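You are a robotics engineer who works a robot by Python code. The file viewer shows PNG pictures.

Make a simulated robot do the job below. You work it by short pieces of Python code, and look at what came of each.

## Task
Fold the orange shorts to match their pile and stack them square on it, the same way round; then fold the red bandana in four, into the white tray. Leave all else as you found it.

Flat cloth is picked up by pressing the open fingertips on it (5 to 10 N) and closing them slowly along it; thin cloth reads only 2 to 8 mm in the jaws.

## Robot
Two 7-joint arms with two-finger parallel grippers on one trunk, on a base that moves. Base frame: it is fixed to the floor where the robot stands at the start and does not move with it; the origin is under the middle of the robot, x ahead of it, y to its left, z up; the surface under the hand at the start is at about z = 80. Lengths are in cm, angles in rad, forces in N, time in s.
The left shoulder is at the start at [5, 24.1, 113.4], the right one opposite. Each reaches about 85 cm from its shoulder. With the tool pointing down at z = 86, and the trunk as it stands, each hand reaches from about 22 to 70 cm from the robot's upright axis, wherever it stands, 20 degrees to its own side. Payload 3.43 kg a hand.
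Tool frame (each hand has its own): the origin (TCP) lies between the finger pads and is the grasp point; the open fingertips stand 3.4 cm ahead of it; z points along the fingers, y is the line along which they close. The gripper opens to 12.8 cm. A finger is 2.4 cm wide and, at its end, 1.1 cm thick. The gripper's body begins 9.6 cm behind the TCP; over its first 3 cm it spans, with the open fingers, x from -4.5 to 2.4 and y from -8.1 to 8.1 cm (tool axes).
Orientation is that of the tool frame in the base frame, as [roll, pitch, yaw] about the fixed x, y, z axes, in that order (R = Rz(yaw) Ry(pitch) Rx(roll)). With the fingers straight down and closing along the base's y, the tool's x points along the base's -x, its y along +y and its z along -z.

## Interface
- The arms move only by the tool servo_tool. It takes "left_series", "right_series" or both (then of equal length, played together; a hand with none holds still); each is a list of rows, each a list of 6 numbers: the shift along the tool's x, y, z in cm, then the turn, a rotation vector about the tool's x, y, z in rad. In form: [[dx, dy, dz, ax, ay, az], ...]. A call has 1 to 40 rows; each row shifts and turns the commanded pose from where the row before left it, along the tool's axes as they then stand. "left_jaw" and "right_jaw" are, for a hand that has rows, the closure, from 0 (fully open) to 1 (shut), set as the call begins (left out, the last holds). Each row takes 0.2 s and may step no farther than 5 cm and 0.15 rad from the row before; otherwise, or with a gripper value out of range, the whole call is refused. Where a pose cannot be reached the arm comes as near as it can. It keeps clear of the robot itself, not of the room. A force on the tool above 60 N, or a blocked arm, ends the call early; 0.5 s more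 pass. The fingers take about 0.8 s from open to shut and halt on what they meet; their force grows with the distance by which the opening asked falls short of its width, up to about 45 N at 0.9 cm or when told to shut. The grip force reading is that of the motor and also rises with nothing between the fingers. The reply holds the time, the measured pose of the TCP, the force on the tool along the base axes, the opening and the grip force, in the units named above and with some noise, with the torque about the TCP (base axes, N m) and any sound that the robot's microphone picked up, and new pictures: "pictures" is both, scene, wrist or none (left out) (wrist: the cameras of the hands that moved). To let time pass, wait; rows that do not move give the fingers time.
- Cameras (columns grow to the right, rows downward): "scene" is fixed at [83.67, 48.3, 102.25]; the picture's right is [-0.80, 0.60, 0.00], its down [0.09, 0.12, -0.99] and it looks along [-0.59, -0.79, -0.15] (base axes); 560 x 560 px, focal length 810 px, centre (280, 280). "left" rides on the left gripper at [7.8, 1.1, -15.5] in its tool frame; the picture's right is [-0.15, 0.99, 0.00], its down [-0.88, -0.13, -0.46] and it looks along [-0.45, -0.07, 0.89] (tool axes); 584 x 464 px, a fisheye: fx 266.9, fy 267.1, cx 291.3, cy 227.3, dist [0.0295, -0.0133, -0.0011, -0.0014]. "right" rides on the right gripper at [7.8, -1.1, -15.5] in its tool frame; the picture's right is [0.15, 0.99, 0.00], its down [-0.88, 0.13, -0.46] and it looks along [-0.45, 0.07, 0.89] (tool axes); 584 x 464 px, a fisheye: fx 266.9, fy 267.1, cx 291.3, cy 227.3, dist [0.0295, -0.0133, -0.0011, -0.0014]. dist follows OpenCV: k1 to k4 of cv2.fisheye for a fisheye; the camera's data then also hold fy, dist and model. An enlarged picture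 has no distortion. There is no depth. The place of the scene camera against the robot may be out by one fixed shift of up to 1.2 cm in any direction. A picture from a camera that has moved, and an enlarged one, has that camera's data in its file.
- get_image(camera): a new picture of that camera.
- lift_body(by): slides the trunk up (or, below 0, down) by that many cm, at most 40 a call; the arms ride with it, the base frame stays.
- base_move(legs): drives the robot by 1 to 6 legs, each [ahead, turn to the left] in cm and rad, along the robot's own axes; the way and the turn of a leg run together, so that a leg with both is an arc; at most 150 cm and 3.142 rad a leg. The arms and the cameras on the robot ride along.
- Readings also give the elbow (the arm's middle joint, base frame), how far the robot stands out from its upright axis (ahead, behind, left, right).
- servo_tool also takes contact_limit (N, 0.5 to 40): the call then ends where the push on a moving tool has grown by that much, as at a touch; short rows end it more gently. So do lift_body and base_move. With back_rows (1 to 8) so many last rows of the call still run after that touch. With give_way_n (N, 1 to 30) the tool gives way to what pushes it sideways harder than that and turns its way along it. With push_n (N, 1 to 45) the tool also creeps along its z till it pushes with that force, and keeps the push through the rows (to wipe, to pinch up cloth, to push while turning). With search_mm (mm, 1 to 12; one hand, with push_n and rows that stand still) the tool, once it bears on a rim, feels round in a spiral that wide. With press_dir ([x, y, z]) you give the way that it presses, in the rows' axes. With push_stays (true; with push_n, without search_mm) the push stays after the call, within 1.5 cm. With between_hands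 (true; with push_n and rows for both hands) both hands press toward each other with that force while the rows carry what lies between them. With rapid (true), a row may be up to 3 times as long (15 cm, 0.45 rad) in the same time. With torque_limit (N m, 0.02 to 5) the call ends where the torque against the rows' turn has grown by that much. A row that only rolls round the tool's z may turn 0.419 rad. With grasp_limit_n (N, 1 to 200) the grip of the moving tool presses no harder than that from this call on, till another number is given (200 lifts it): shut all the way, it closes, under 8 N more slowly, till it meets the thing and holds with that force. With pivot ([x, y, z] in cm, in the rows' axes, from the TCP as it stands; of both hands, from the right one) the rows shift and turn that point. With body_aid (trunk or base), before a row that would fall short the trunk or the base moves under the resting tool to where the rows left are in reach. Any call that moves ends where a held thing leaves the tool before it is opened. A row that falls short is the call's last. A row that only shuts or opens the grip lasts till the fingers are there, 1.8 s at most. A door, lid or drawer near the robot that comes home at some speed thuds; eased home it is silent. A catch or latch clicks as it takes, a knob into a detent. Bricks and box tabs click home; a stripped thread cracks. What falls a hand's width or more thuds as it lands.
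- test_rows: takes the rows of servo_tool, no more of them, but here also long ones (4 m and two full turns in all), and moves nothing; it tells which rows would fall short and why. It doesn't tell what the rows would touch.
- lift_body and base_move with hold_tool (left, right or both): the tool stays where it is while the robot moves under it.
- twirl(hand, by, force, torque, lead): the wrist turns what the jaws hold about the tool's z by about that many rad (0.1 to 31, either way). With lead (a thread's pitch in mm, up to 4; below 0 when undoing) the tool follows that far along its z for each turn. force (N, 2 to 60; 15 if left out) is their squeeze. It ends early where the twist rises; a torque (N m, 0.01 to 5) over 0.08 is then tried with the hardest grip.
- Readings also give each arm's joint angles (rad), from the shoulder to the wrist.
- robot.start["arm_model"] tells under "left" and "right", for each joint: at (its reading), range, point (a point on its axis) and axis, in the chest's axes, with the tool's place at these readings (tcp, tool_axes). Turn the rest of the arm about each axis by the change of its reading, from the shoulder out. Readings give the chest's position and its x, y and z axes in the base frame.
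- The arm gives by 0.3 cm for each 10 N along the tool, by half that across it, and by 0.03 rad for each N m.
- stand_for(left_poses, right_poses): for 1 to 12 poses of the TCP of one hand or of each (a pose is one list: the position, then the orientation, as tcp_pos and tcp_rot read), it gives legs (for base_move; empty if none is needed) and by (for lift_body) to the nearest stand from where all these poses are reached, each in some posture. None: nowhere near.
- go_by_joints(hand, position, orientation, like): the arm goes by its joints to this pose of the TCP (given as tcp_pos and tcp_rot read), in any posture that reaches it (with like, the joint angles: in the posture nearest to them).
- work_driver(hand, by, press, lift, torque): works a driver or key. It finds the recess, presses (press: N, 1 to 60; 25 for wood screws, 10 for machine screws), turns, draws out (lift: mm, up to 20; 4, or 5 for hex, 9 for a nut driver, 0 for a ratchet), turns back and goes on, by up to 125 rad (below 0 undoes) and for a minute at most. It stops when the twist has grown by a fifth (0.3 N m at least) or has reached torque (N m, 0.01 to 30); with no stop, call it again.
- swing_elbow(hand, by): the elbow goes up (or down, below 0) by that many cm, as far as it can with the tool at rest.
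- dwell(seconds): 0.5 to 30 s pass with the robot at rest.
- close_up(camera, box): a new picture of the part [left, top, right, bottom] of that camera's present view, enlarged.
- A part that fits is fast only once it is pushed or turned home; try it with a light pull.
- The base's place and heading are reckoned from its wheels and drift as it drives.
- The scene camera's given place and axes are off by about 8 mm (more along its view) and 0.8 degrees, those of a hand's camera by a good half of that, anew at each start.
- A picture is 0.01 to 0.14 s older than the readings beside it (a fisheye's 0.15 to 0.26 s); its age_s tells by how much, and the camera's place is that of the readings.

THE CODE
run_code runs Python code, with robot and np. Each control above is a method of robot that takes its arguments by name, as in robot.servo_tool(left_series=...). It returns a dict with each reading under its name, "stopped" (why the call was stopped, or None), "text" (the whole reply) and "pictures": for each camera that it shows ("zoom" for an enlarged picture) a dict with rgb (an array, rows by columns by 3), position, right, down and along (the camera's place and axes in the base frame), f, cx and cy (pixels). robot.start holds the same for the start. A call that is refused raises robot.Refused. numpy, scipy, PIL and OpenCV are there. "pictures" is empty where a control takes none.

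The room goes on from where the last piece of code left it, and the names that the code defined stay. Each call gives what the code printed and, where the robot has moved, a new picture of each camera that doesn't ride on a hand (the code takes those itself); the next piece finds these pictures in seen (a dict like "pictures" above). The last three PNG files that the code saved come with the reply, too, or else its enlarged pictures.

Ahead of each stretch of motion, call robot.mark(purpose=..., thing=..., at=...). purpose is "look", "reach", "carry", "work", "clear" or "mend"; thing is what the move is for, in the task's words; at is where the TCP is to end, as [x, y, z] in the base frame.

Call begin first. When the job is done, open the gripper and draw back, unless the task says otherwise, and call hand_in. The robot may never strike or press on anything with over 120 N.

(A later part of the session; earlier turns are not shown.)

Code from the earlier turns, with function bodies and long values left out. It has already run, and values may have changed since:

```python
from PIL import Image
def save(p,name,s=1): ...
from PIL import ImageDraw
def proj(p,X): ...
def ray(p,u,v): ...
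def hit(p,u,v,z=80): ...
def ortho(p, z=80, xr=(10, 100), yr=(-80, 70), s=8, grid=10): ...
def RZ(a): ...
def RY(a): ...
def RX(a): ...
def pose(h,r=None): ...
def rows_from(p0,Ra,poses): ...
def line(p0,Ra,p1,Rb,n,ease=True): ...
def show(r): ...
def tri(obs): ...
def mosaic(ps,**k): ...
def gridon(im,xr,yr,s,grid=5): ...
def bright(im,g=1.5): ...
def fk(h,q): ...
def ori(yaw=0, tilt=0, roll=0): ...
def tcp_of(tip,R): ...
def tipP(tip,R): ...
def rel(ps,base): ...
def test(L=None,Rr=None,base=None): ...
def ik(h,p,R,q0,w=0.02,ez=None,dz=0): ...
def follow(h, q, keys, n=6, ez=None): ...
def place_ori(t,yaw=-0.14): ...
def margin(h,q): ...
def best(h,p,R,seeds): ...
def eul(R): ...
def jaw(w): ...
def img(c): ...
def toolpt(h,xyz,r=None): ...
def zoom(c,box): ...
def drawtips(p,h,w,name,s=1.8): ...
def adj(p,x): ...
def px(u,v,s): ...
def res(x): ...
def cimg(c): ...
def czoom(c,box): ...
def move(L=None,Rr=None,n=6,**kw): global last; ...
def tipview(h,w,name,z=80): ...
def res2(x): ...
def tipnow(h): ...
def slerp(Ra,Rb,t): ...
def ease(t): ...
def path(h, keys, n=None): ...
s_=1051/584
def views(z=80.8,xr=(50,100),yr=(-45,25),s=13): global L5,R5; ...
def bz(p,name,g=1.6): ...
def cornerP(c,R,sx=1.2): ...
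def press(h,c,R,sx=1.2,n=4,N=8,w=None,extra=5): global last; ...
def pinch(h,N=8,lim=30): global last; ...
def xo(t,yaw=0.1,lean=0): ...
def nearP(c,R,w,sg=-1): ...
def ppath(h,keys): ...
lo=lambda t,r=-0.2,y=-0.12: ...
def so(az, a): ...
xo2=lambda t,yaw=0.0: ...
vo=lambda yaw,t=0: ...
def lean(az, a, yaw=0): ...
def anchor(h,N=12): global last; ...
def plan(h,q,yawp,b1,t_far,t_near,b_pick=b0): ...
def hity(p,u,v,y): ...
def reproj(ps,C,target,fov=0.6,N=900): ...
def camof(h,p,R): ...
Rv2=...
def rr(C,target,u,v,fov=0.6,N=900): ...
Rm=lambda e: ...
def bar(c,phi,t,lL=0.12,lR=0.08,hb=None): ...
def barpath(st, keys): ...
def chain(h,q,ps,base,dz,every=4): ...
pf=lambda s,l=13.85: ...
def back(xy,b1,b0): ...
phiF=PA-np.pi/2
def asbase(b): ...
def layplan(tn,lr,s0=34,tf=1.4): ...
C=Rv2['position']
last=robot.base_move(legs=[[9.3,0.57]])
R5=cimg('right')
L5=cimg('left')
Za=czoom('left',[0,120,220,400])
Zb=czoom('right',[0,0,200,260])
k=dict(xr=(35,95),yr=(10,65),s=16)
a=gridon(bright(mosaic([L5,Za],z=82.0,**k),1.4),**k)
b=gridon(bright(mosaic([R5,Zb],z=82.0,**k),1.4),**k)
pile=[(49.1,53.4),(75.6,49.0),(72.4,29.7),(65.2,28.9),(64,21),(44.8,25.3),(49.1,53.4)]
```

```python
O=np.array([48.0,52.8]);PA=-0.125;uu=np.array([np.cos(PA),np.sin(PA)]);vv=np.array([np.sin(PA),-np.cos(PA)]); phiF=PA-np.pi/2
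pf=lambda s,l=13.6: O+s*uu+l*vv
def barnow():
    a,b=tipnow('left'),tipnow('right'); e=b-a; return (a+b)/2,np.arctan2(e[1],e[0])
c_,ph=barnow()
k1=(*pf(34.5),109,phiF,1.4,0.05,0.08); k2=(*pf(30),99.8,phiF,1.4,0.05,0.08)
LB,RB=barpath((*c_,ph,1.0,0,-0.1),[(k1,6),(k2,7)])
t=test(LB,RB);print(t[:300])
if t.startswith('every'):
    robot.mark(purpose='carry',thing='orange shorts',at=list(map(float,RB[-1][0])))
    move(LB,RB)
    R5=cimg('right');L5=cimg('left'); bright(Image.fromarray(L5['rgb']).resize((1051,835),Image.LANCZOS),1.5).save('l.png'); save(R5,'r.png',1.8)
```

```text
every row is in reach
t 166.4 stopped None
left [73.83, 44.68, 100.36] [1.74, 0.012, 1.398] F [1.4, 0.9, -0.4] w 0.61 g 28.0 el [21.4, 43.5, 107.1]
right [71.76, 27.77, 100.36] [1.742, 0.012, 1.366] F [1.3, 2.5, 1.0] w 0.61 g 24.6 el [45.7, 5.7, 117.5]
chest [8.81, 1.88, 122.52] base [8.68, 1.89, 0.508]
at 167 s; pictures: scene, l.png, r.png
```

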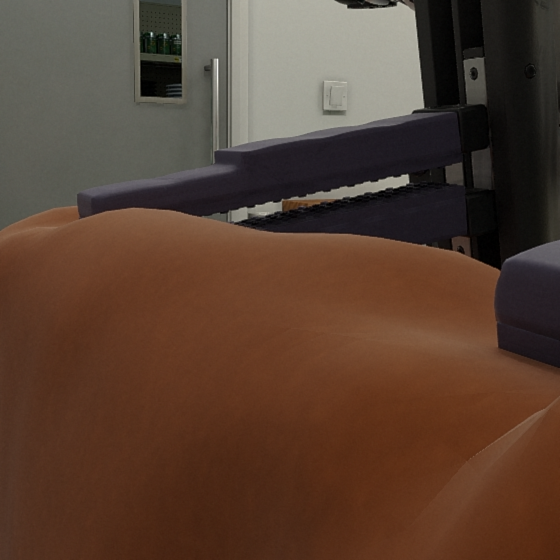

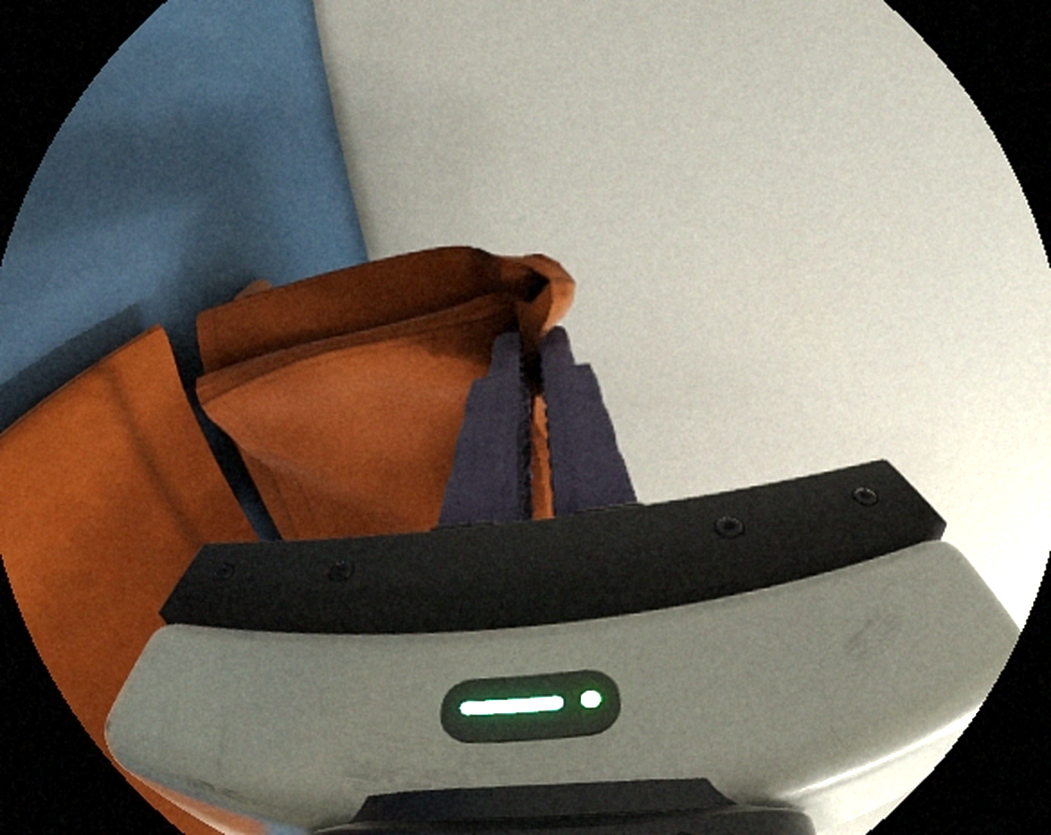

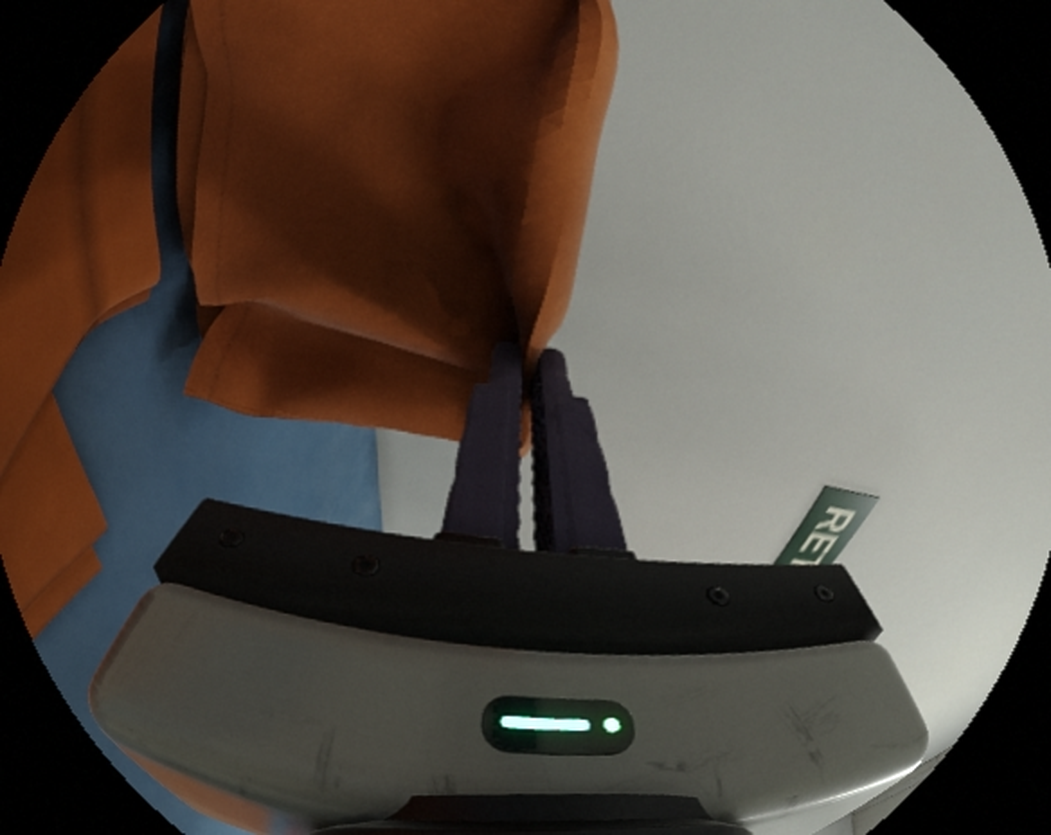

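```python
robot.mark(purpose='carry',thing='orange shorts',at=list(map(float,pose('left')[0])))
last=robot.swing_elbow(hand='left',by=16); show(last); print(last['left_joint angles'])
Za=czoom('left',[60,130,200,310]); Zb=czoom('right',[40,0,180,240]); bz(Za,'a.png',1.7); bz(Zb,'b.png',1.8)
```

```text
t 167.5 stopped None
left [73.83, 44.68, 100.37] [1.74, 0.012, 1.396] F [0.3, 0.0, -0.2] w 0.61 g 28.3 el [21.4, 44.9, 108.8]
right [71.77, 27.77, 100.39] [1.742, 0.014, 1.367] F [0.5, 2.8, 0.9] w 0.61 g 25.1 el [45.7, 5.7, 117.6]
chest [8.81, 1.88, 122.55] base [8.68, 1.89, 0.508]
[1.068, 0.297, -1.091, 0.813, 2.34, -0.253, -2.922]
at 168 s; pictures: scene, a.png, b.png
```

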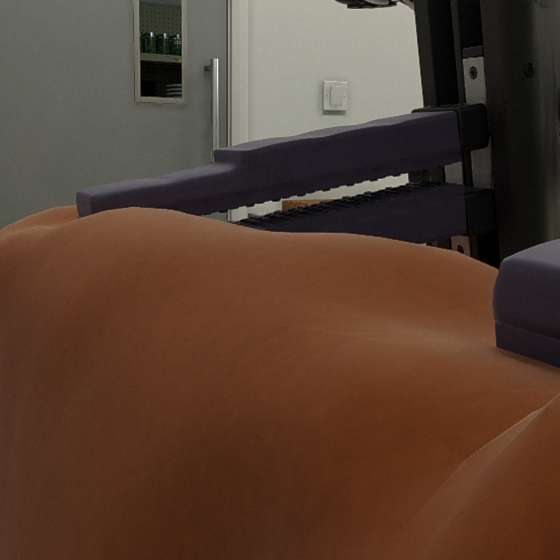

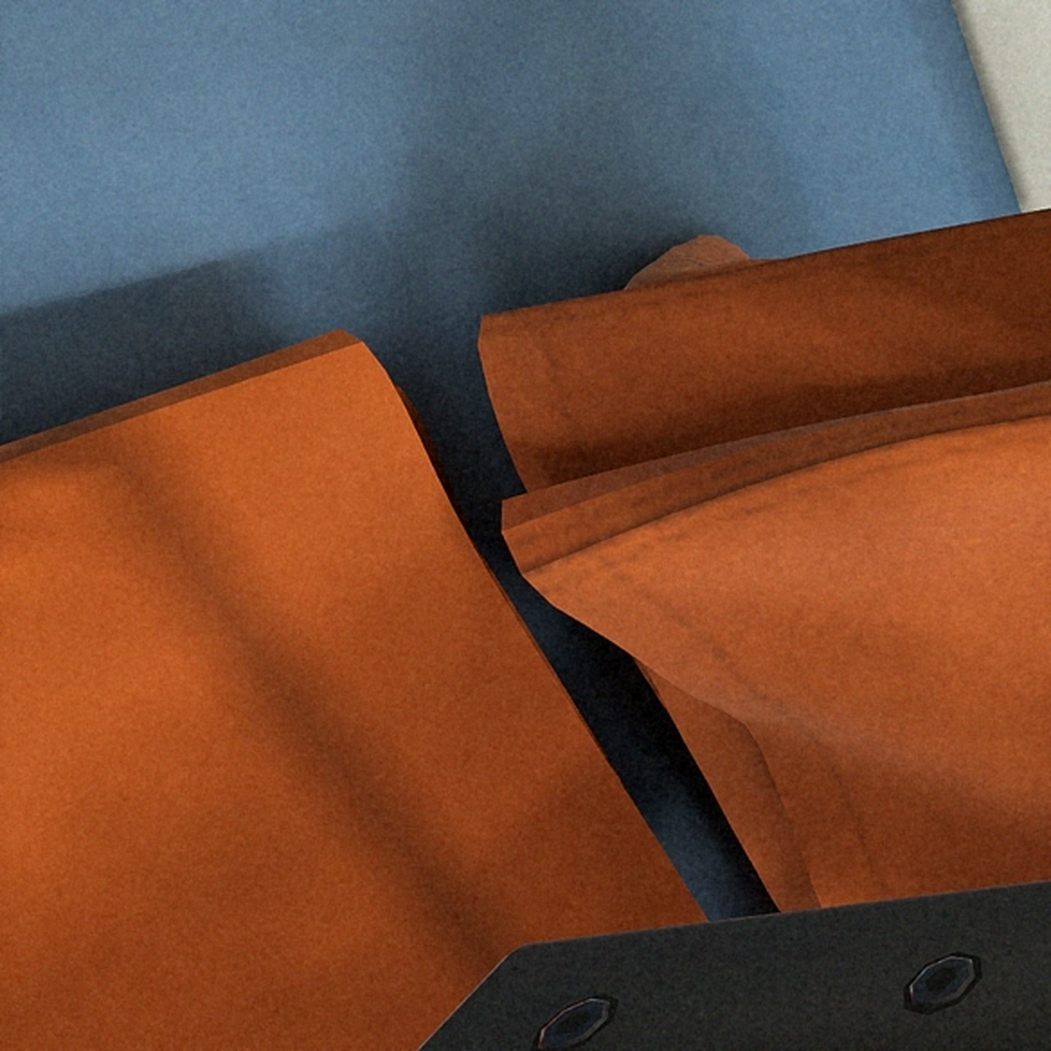

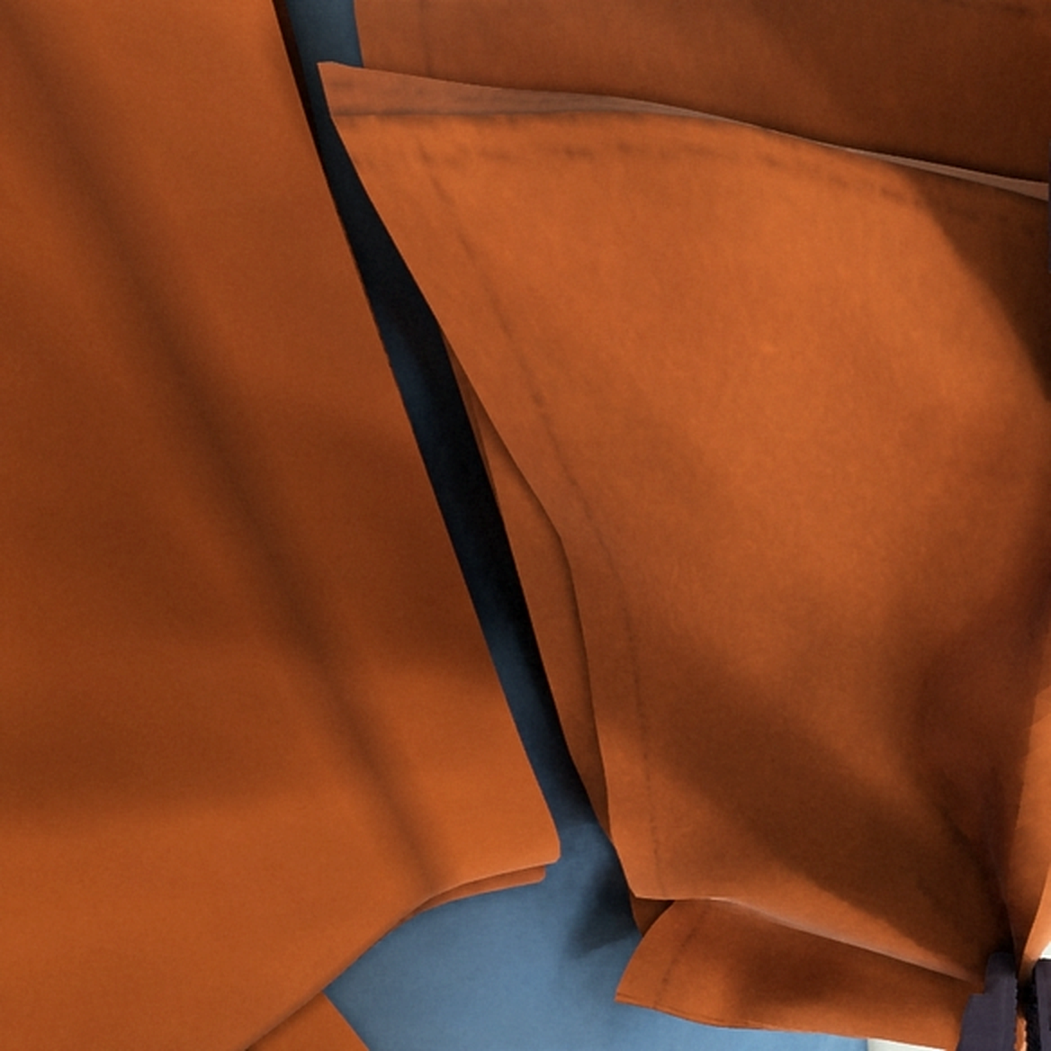

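```python
print('hem',tri([(Za,*px(502,500,s_)),(Zb,*px(318,63,s_))]),tri([(Za,*px(523,573,s_)),(Zb,*px(333,115,s_))]))
print('waist corner',hit(Za,*px(700,237,s_),81),'pile corner',hit(Za,*px(362,342,s_),82.2),hit(Za,*px(342,331,s_),81.8), 'right',hit(Zb,*px(560,860,s_),82),hit(Zb,*px(543,880,s_),81))
bb=tuple(last['robot x, y, heading']); qL=np.array(last['left_joint angles'])
k3=(*pf(22),97.6,phiF,1.1,0.08,0.08); k4=(*pf(11),90.6,phiF,0.8,0.1,0.04); k5=(*pf(1.2),84.2,phiF,0.5,0.1,-0.02)
LB,RB=barpath(k2,[((*pf(28.5),98.3,phiF,1.35,0.05,0.08),2),(k3,4),(k4,6),(k5,6)])
print(test(LB,RB)[:200])
chain('left',qL,LB,bb,9.2,2)
```

```text
hem (array([74.7, 45.9, 82.6]), [0.03, 0.03]) (array([73.6, 45. , 83.6]), [0.13, 0.13])
waist corner [83.95344515 47.73915091 81.        ] pile corner [74.64919686 49.17612146 82.2       ] [74.7622232  49.37034424 81.8       ] right [72.39041358 29.93786002 82.        ] [72.17420584 29.02625921 81.        ]
every row is in reach
   l 1 [ 1.09  0.36 -1.21  0.88  2.33 -0.21 -2.81] e 0.00 [ 20.  46. 110.]
   l 3 [ 1.31  0.5  -1.64  1.08  2.38 -0.12 -2.5 ] e 0.00 [ 19.  50. 115.]
   l 5 [ 1.53  0.56 -1.95  1.21  2.43 -0.12 -2.31] e 0.00 [ 18.  52. 121.]
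   l 7 [ 1.63  0.61 -2.12  1.31  2.44 -0.12 -2.23] e 0.00 [ 17.  52. 123.]
   l 9 [ 1.72  0.63 -2.25  1.4   2.45 -0.14 -2.18] e 0.00 [ 16.  53. 125.]
   l 11 [ 1.78  0.65 -2.37  1.46  2.44 -0.16 -2.13] e 0.00 [ 15.  53. 127.]
   l 13 [ 1.84  0.64 -2.48  1.5   2.44 -0.19 -2.09] e 0.00 [ 15.  53. 128.]
   l 15 [ 1.87  0.63 -2.56  1.54  2.4  -0.23 -2.02] e 0.00 [ 15.  53. 129.]
   l 17 [ 1.86  0.65 -2.56  1.56  2.22 -0.31 -1.86] e 0.00 [ 14.  53. 128.]
at 168 s; pictures: scene
```

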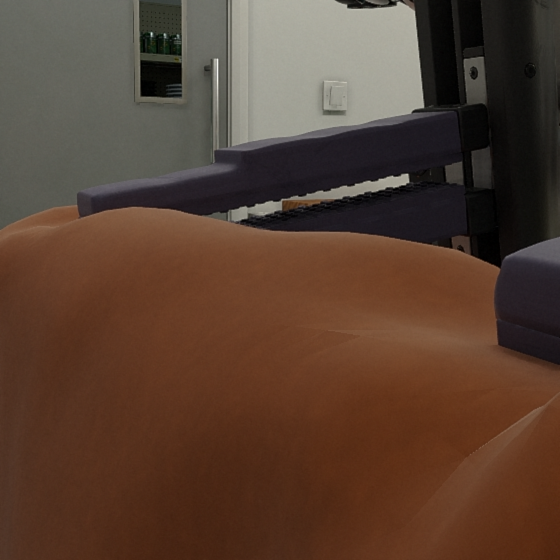

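```python
k3=(*pf(21.5),96.8,phiF,1.1,0.08,0.08)
LB,RB=barpath(k2,[((*pf(29.3),97.7,phiF,1.38,0.05,0.08),2),(k3,7)])
t=test(LB,RB);print(t[:300])
if t.startswith('every'):
    robot.mark(purpose='carry',thing='orange shorts',at=list(map(float,RB[-1][0])))
    move(LB,RB); print(last['left_joint angles'])
    R5=cimg('right');L5=cimg('left'); bright(Image.fromarray(L5['rgb']).resize((1051,835),Image.LANCZOS),1.5).save('l.png'); save(R5,'r.png',1.8)
```

```text
every row is in reach
t 170.4 stopped None
left [65.73, 45.8, 98.37] [2.044, 0.035, 1.37] F [1.3, 0.2, 0.0] w 0.6 g 27.8 el [16.8, 52.2, 118.8]
right [63.54, 28.8, 98.41] [2.035, 0.037, 1.375] F [2.5, 2.0, 1.9] w 0.6 g 24.2 el [46.5, 5.3, 119.4]
chest [8.81, 1.9, 122.51] base [8.68, 1.89, 0.508]
[1.447, 0.604, -1.812, 1.234, 2.046, -0.164, -2.033]
at 170 s; pictures: scene, l.png, r.png
```

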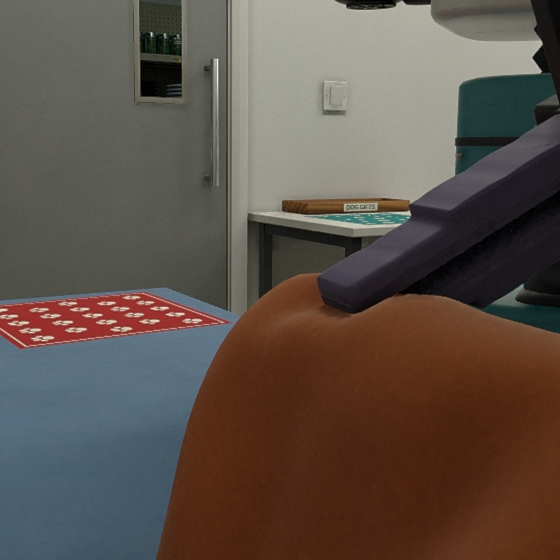

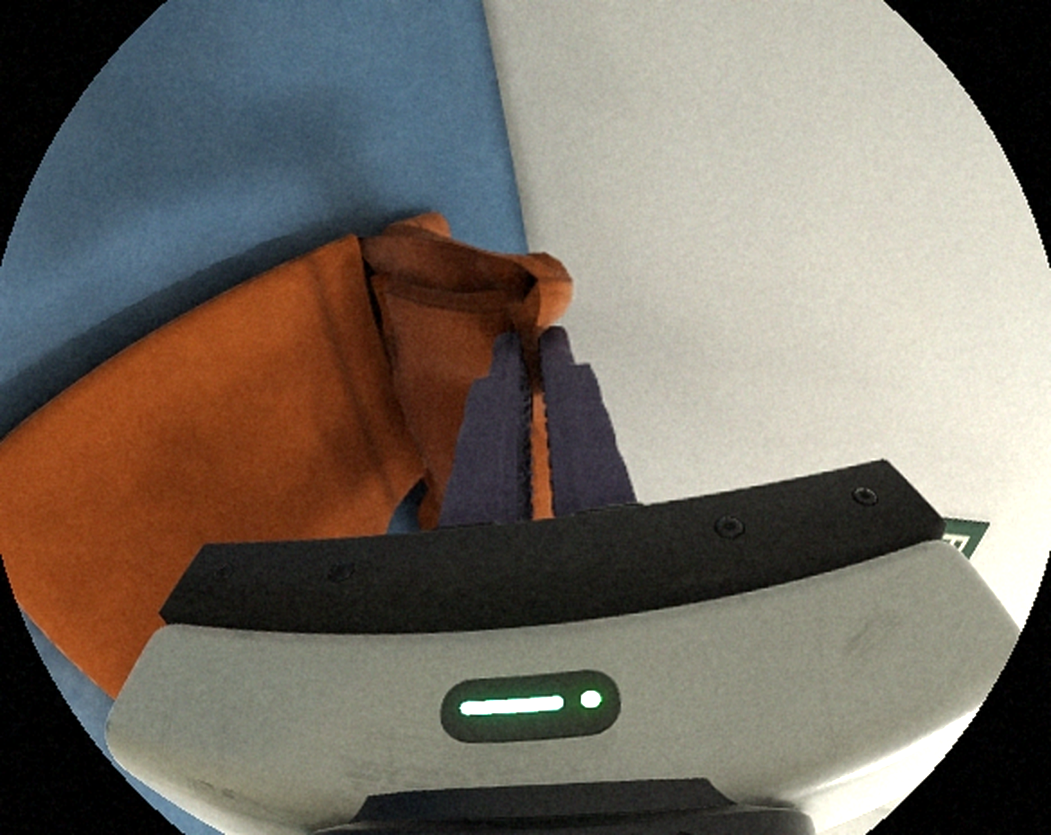

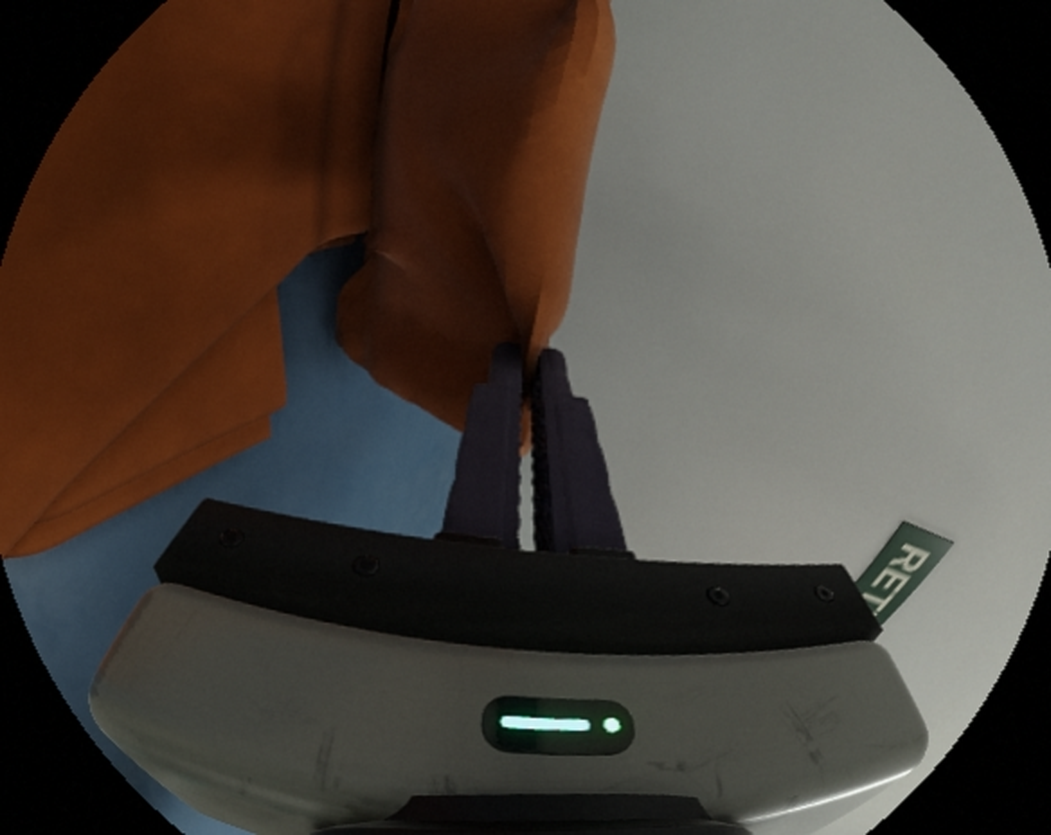

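```python
k4=(*pf(9.5),90.0,phiF,0.78,0.1,0.03)
LB,RB=barpath(k3,[(k4,8)])
t=test(LB,RB);print(t[:300])
if t.startswith('every'):
    robot.mark(purpose='carry',thing='orange shorts',at=list(map(float,RB[-1][0])))
    last=robot.swing_elbow(hand='left',by=6); print(last['left_elbow'])
    move(LB,RB); print(last['left_joint angles'])
    R5=cimg('right');L5=cimg('left'); bright(Image.fromarray(L5['rgb']).resize((1051,835),Image.LANCZOS),1.5).save('l.png'); save(R5,'r.png',1.8)
```

```text
every row is in reach
[17.3, 52.0, 120.3]
t 173.9 stopped None
left [54.42, 47.27, 92.43] [2.358, 0.07, 1.382] F [2.3, -0.3, 0.2] w 0.58 g 25.3 el [13.7, 53.7, 126.2]
right [52.2, 30.02, 92.41] [2.363, 0.023, 1.421] F [1.3, 0.6, 1.4] w 0.55 g 26.3 el [45.7, 5.5, 117.0]
chest [8.8, 1.89, 122.52] base [8.68, 1.89, 0.508]
[1.778, 0.7, -2.351, 1.515, 2.183, -0.175, -1.906]
at 174 s; pictures: scene, l.png, r.png
```

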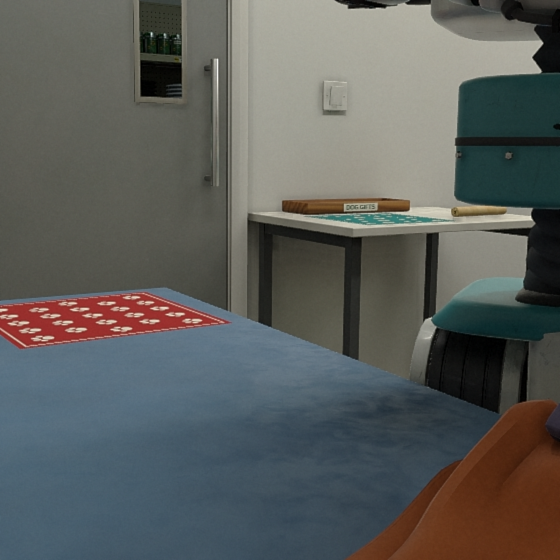

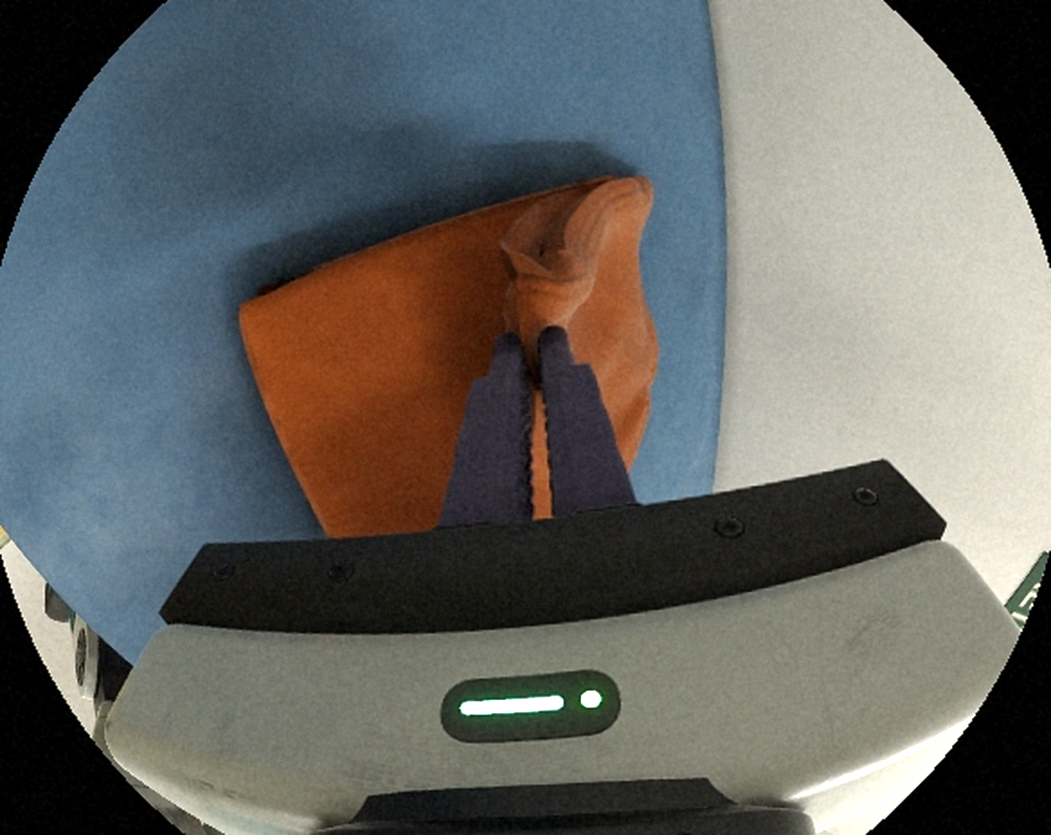

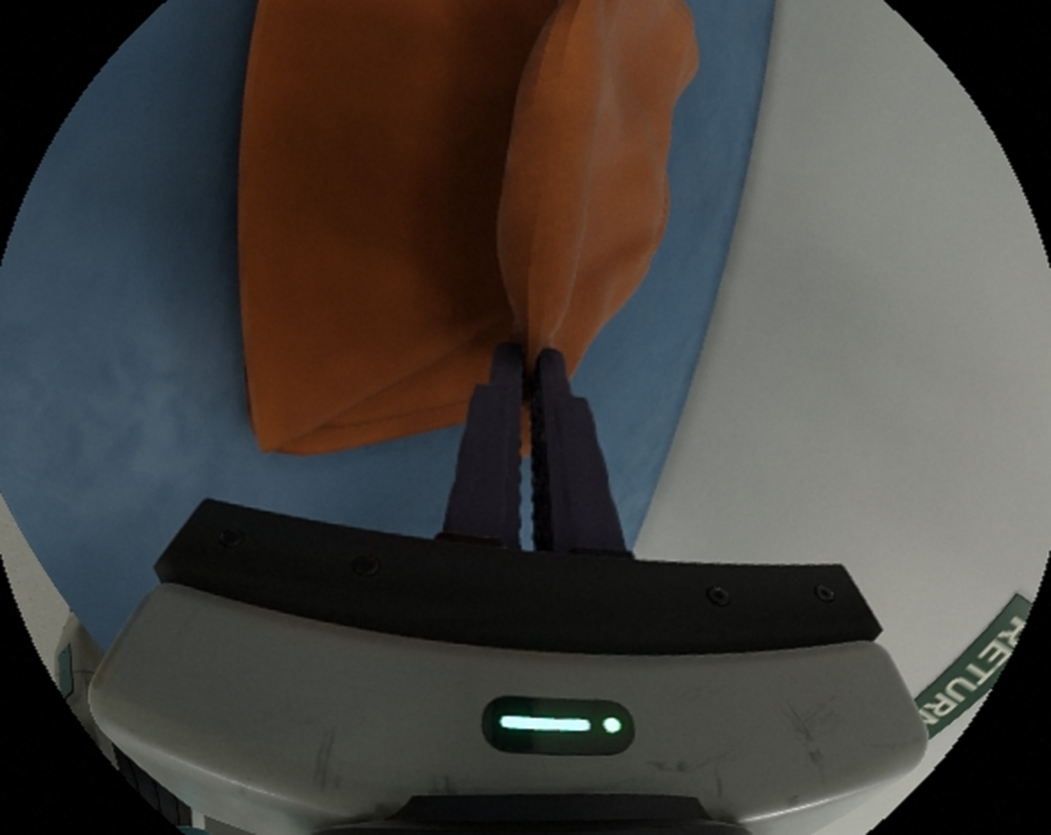

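```python
def pileview(ps,z,name,k=dict(xr=(38,92),yr=(12,62),s=18),g=1.5):
    im=gridon(bright(mosaic(ps,z=z,**k),g),**k); dr=ImageDraw.Draw(im)
    pl=[pf(0,0),pf(27,0),pf(27,19.4),pf(19.8,21),pf(19.7,29),pf(0,27.8),pf(0,0)]
    dr.line([((k['yr'][1]-y)*k['s'],(k['xr'][1]-x)*k['s']) for x,y in pl],fill=(0,255,0)); im.save(name)
Za=czoom('left',[250,70,400,220]); bz(Za,'c.png',1.7)
pileview([L5,Za],82.6,'a.png'); pileview([R5],82.6,'b.png',g=1.9)
```

```text
at 174 s; pictures: c.png, a.png, b.png
```

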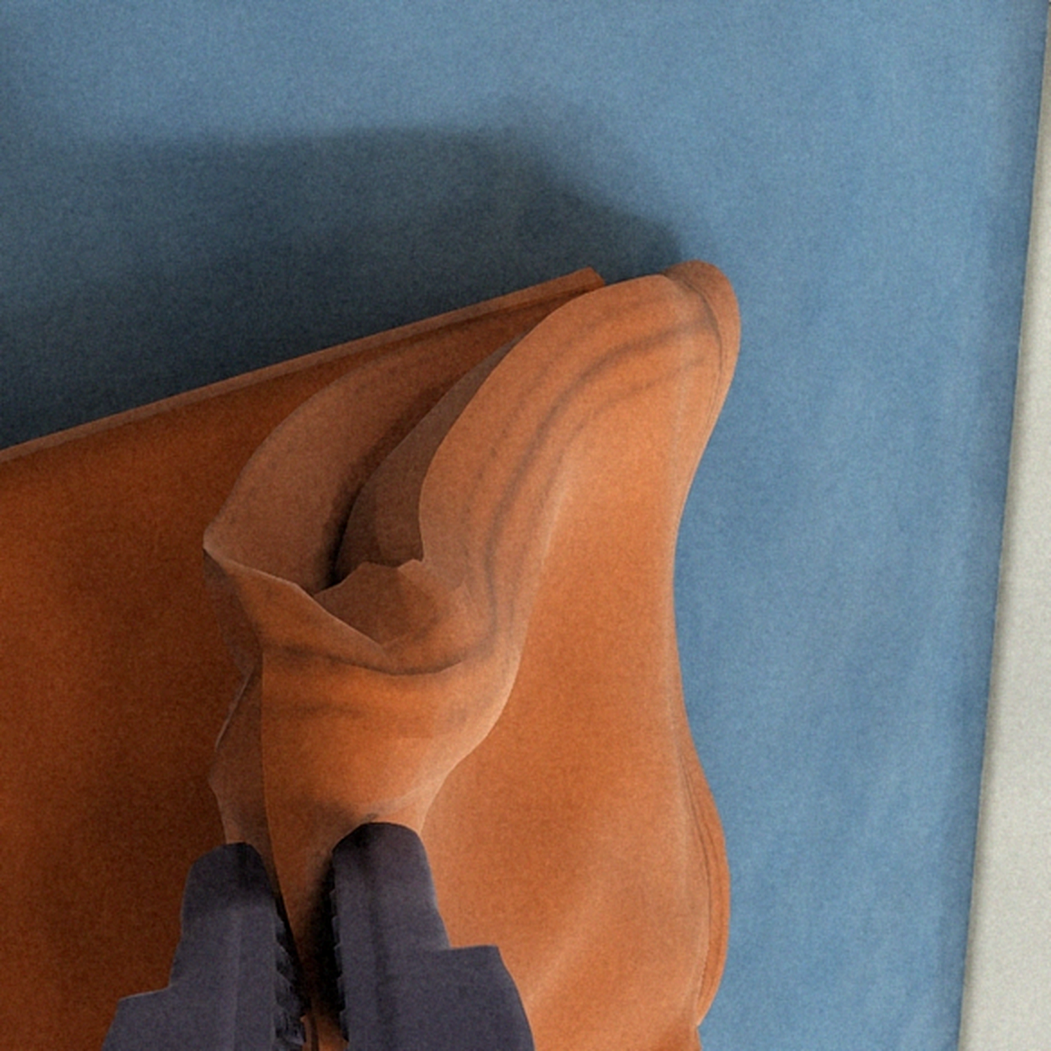

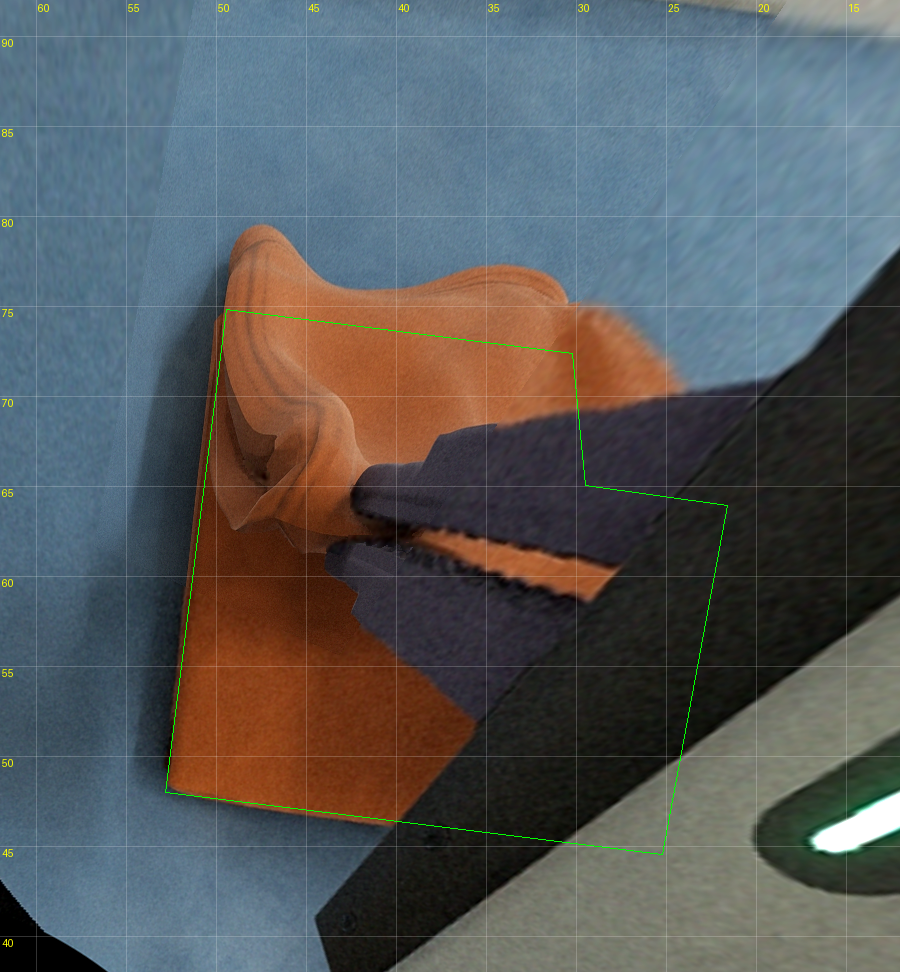

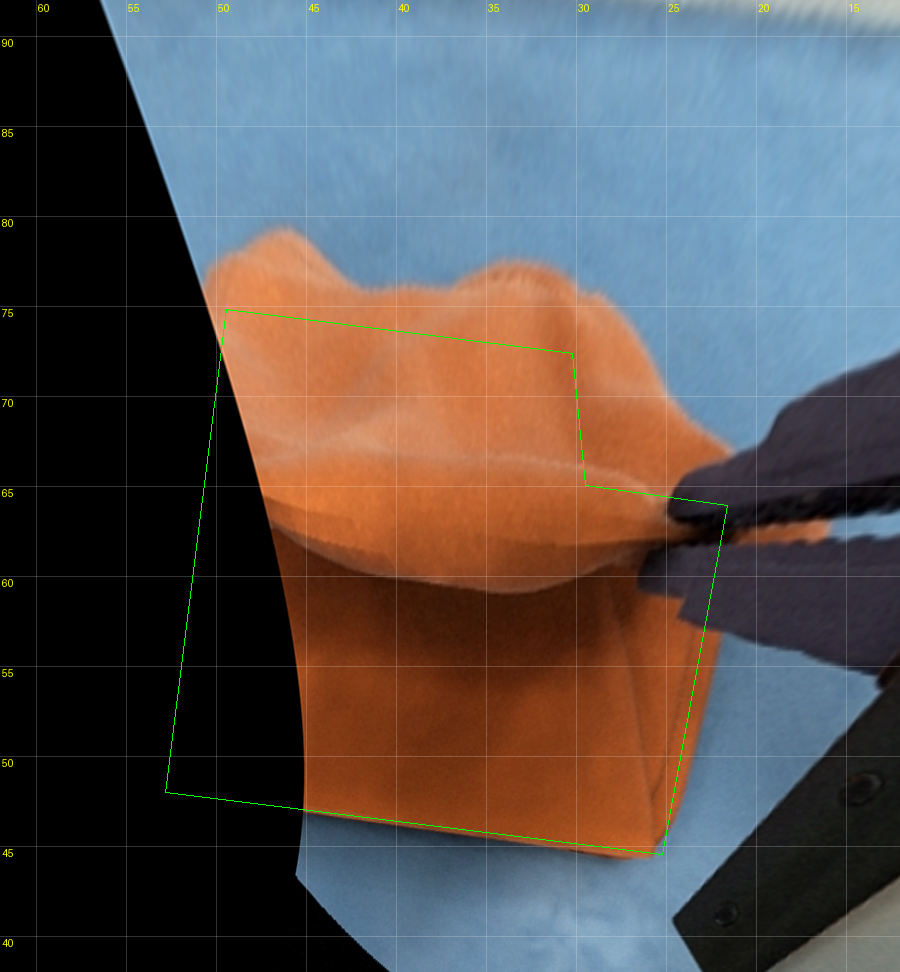

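```python
k5=(*pf(2.0),84.5,phiF,0.58,0.1,-0.05)
LB,RB=barpath(k4,[(k5,7)])
t=test(LB,RB);print(t[:300])
if t.startswith('every'):
    robot.mark(purpose='carry',thing='orange shorts',at=list(map(float,RB[-1][0])))
    move(LB,RB); print(last['left_joint angles'])
    R5=cimg('right');L5=cimg('left'); bright(Image.fromarray(L5['rgb']).resize((1051,835),Image.LANCZOS),1.5).save('l.png')
    pileview([L5],83.2,'a.png'); pileview([R5],83.2,'b.png',g=1.9)
```

```text
every row is in reach
t 175.7 stopped None
left [47.65, 48.12, 87.53] [2.548, 0.084, 1.393] F [3.8, 0.8, 4.1] w 0.58 g 26.1 el [11.2, 54.8, 125.2]
right [45.45, 30.58, 87.6] [2.559, -0.044, 1.475] F [4.9, -0.3, 5.3] w 0.58 g 27.7 el [45.5, 4.8, 114.1]
chest [8.78, 1.83, 122.51] base [8.69, 1.89, 0.508]
[1.751, 0.791, -2.361, 1.592, 1.908, -0.319, -1.695]
at 176 s; pictures: scene, l.png, a.png, b.png
```

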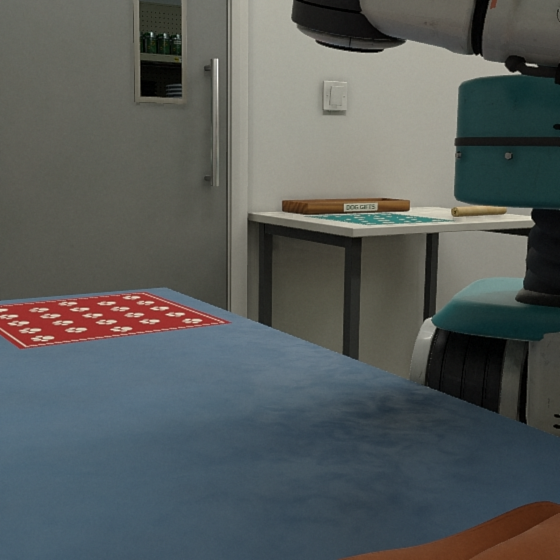

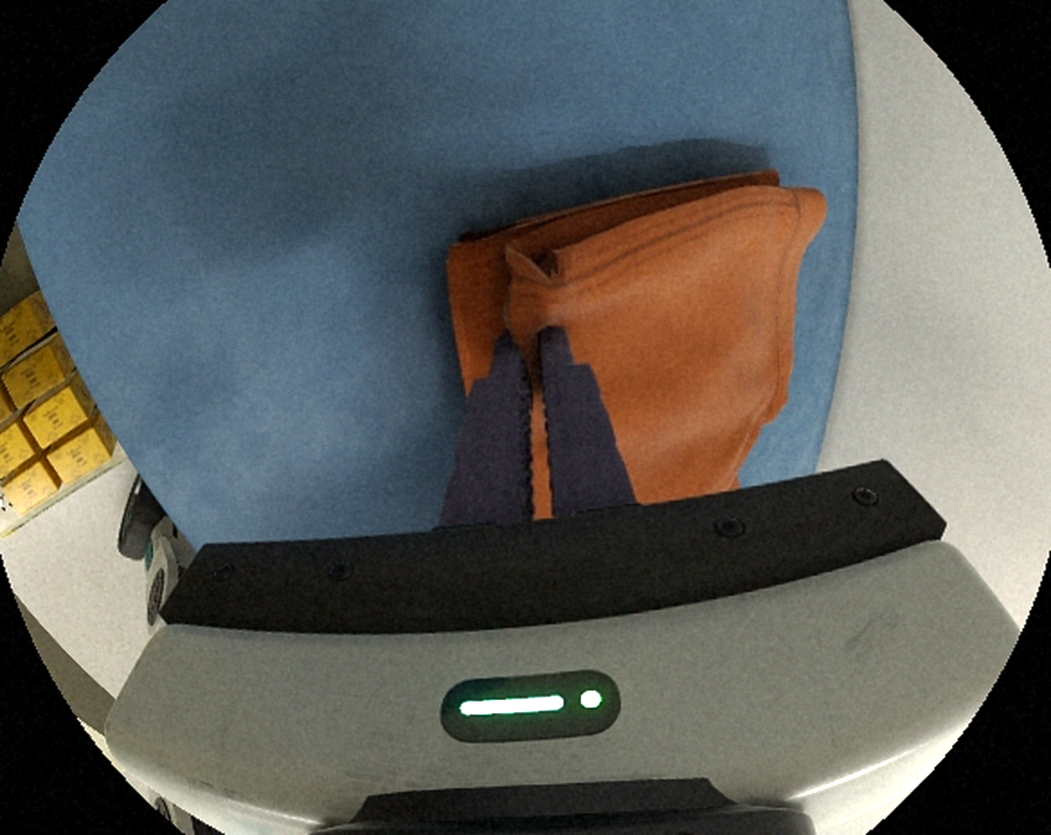

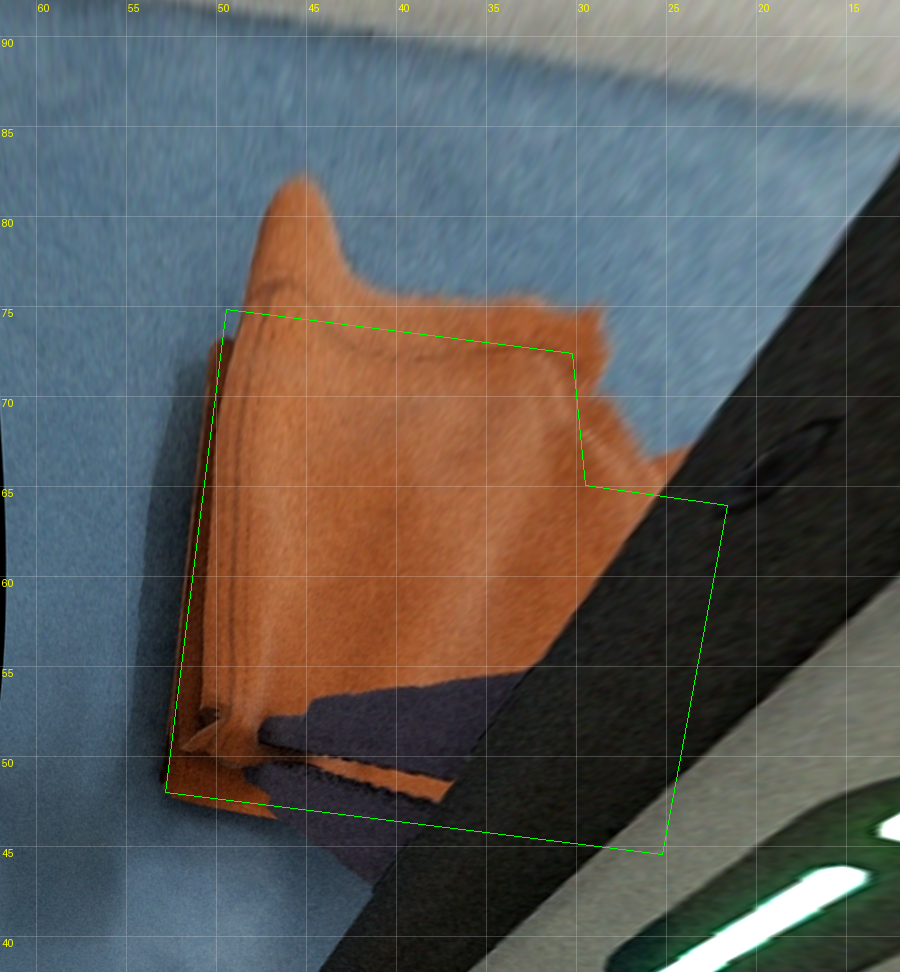

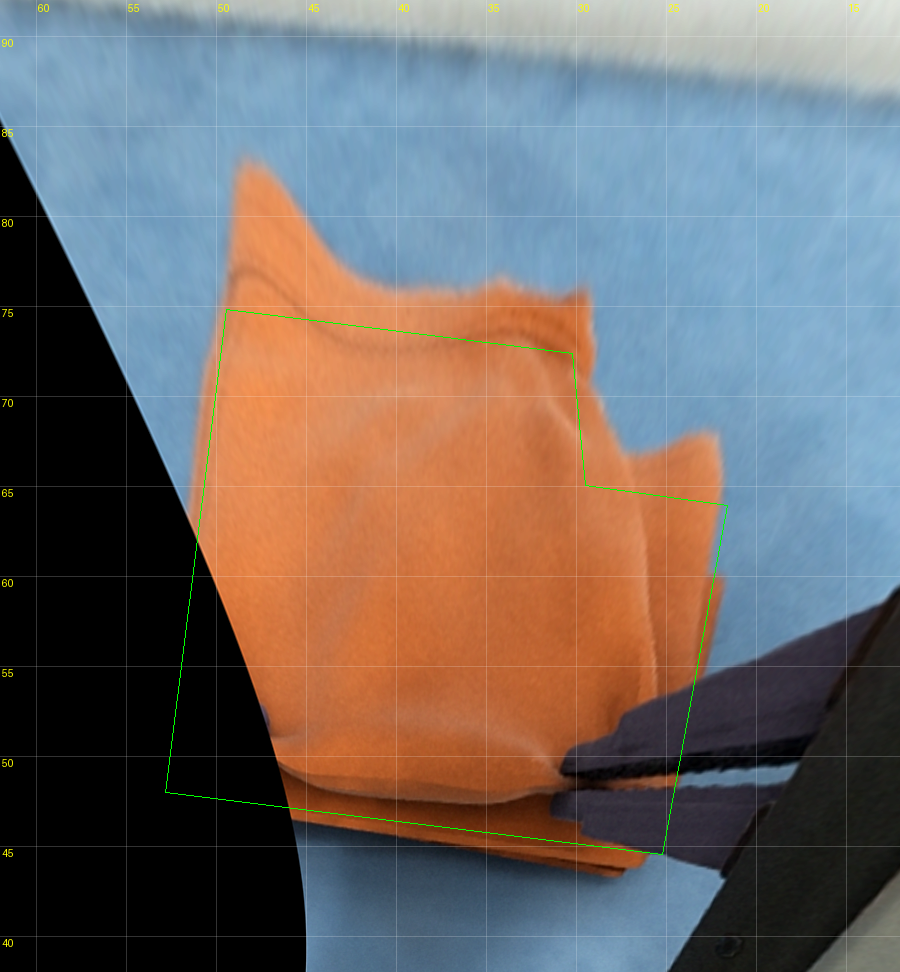

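```python
c_,ph=barnow(); print(c_,ph,phiF)
k6=(*pf(0.6,13.4),84.9,phiF,0.66,0.1,-0.1)
LB,RB=barpath((*c_,phiF,0.58,0.1,-0.05),[((*pf(1.7,13.5),85.3,phiF,0.6,0.1,-0.06),1),(k6,3)])
t=test(LB,RB);print(t[:300])
if t.startswith('every'):
    robot.mark(purpose='carry',thing='orange shorts',at=list(map(float,RB[-1][0])))
    move(LB,RB)
    R5=cimg('right');L5=cimg('left'); bright(Image.fromarray(L5['rgb']).resize((1051,835),Image.LANCZOS),1.5).save('l.png')
    pileview([L5],83.8,'a.png'); pileview([R5],83.8,'b.png',g=1.9)
```

```text
[48.40199022 39.03814758 84.74258425] -1.6967561595953555 -1.6957963267948966
every row is in reach
t 176.9 stopped None
left [45.92, 48.56, 87.48] [2.491, 0.08, 1.381] F [3.1, 0.6, 2.0] w 0.57 g 25.7 el [7.8, 55.8, 123.5]
right [43.66, 30.84, 87.42] [2.482, -0.079, 1.508] F [3.6, -0.5, 3.6] w 0.57 g 26.2 el [44.5, 5.7, 113.9]
chest [8.78, 1.87, 122.55] base [8.68, 1.89, 0.508]
at 177 s; pictures: scene, l.png, a.png, b.png
```

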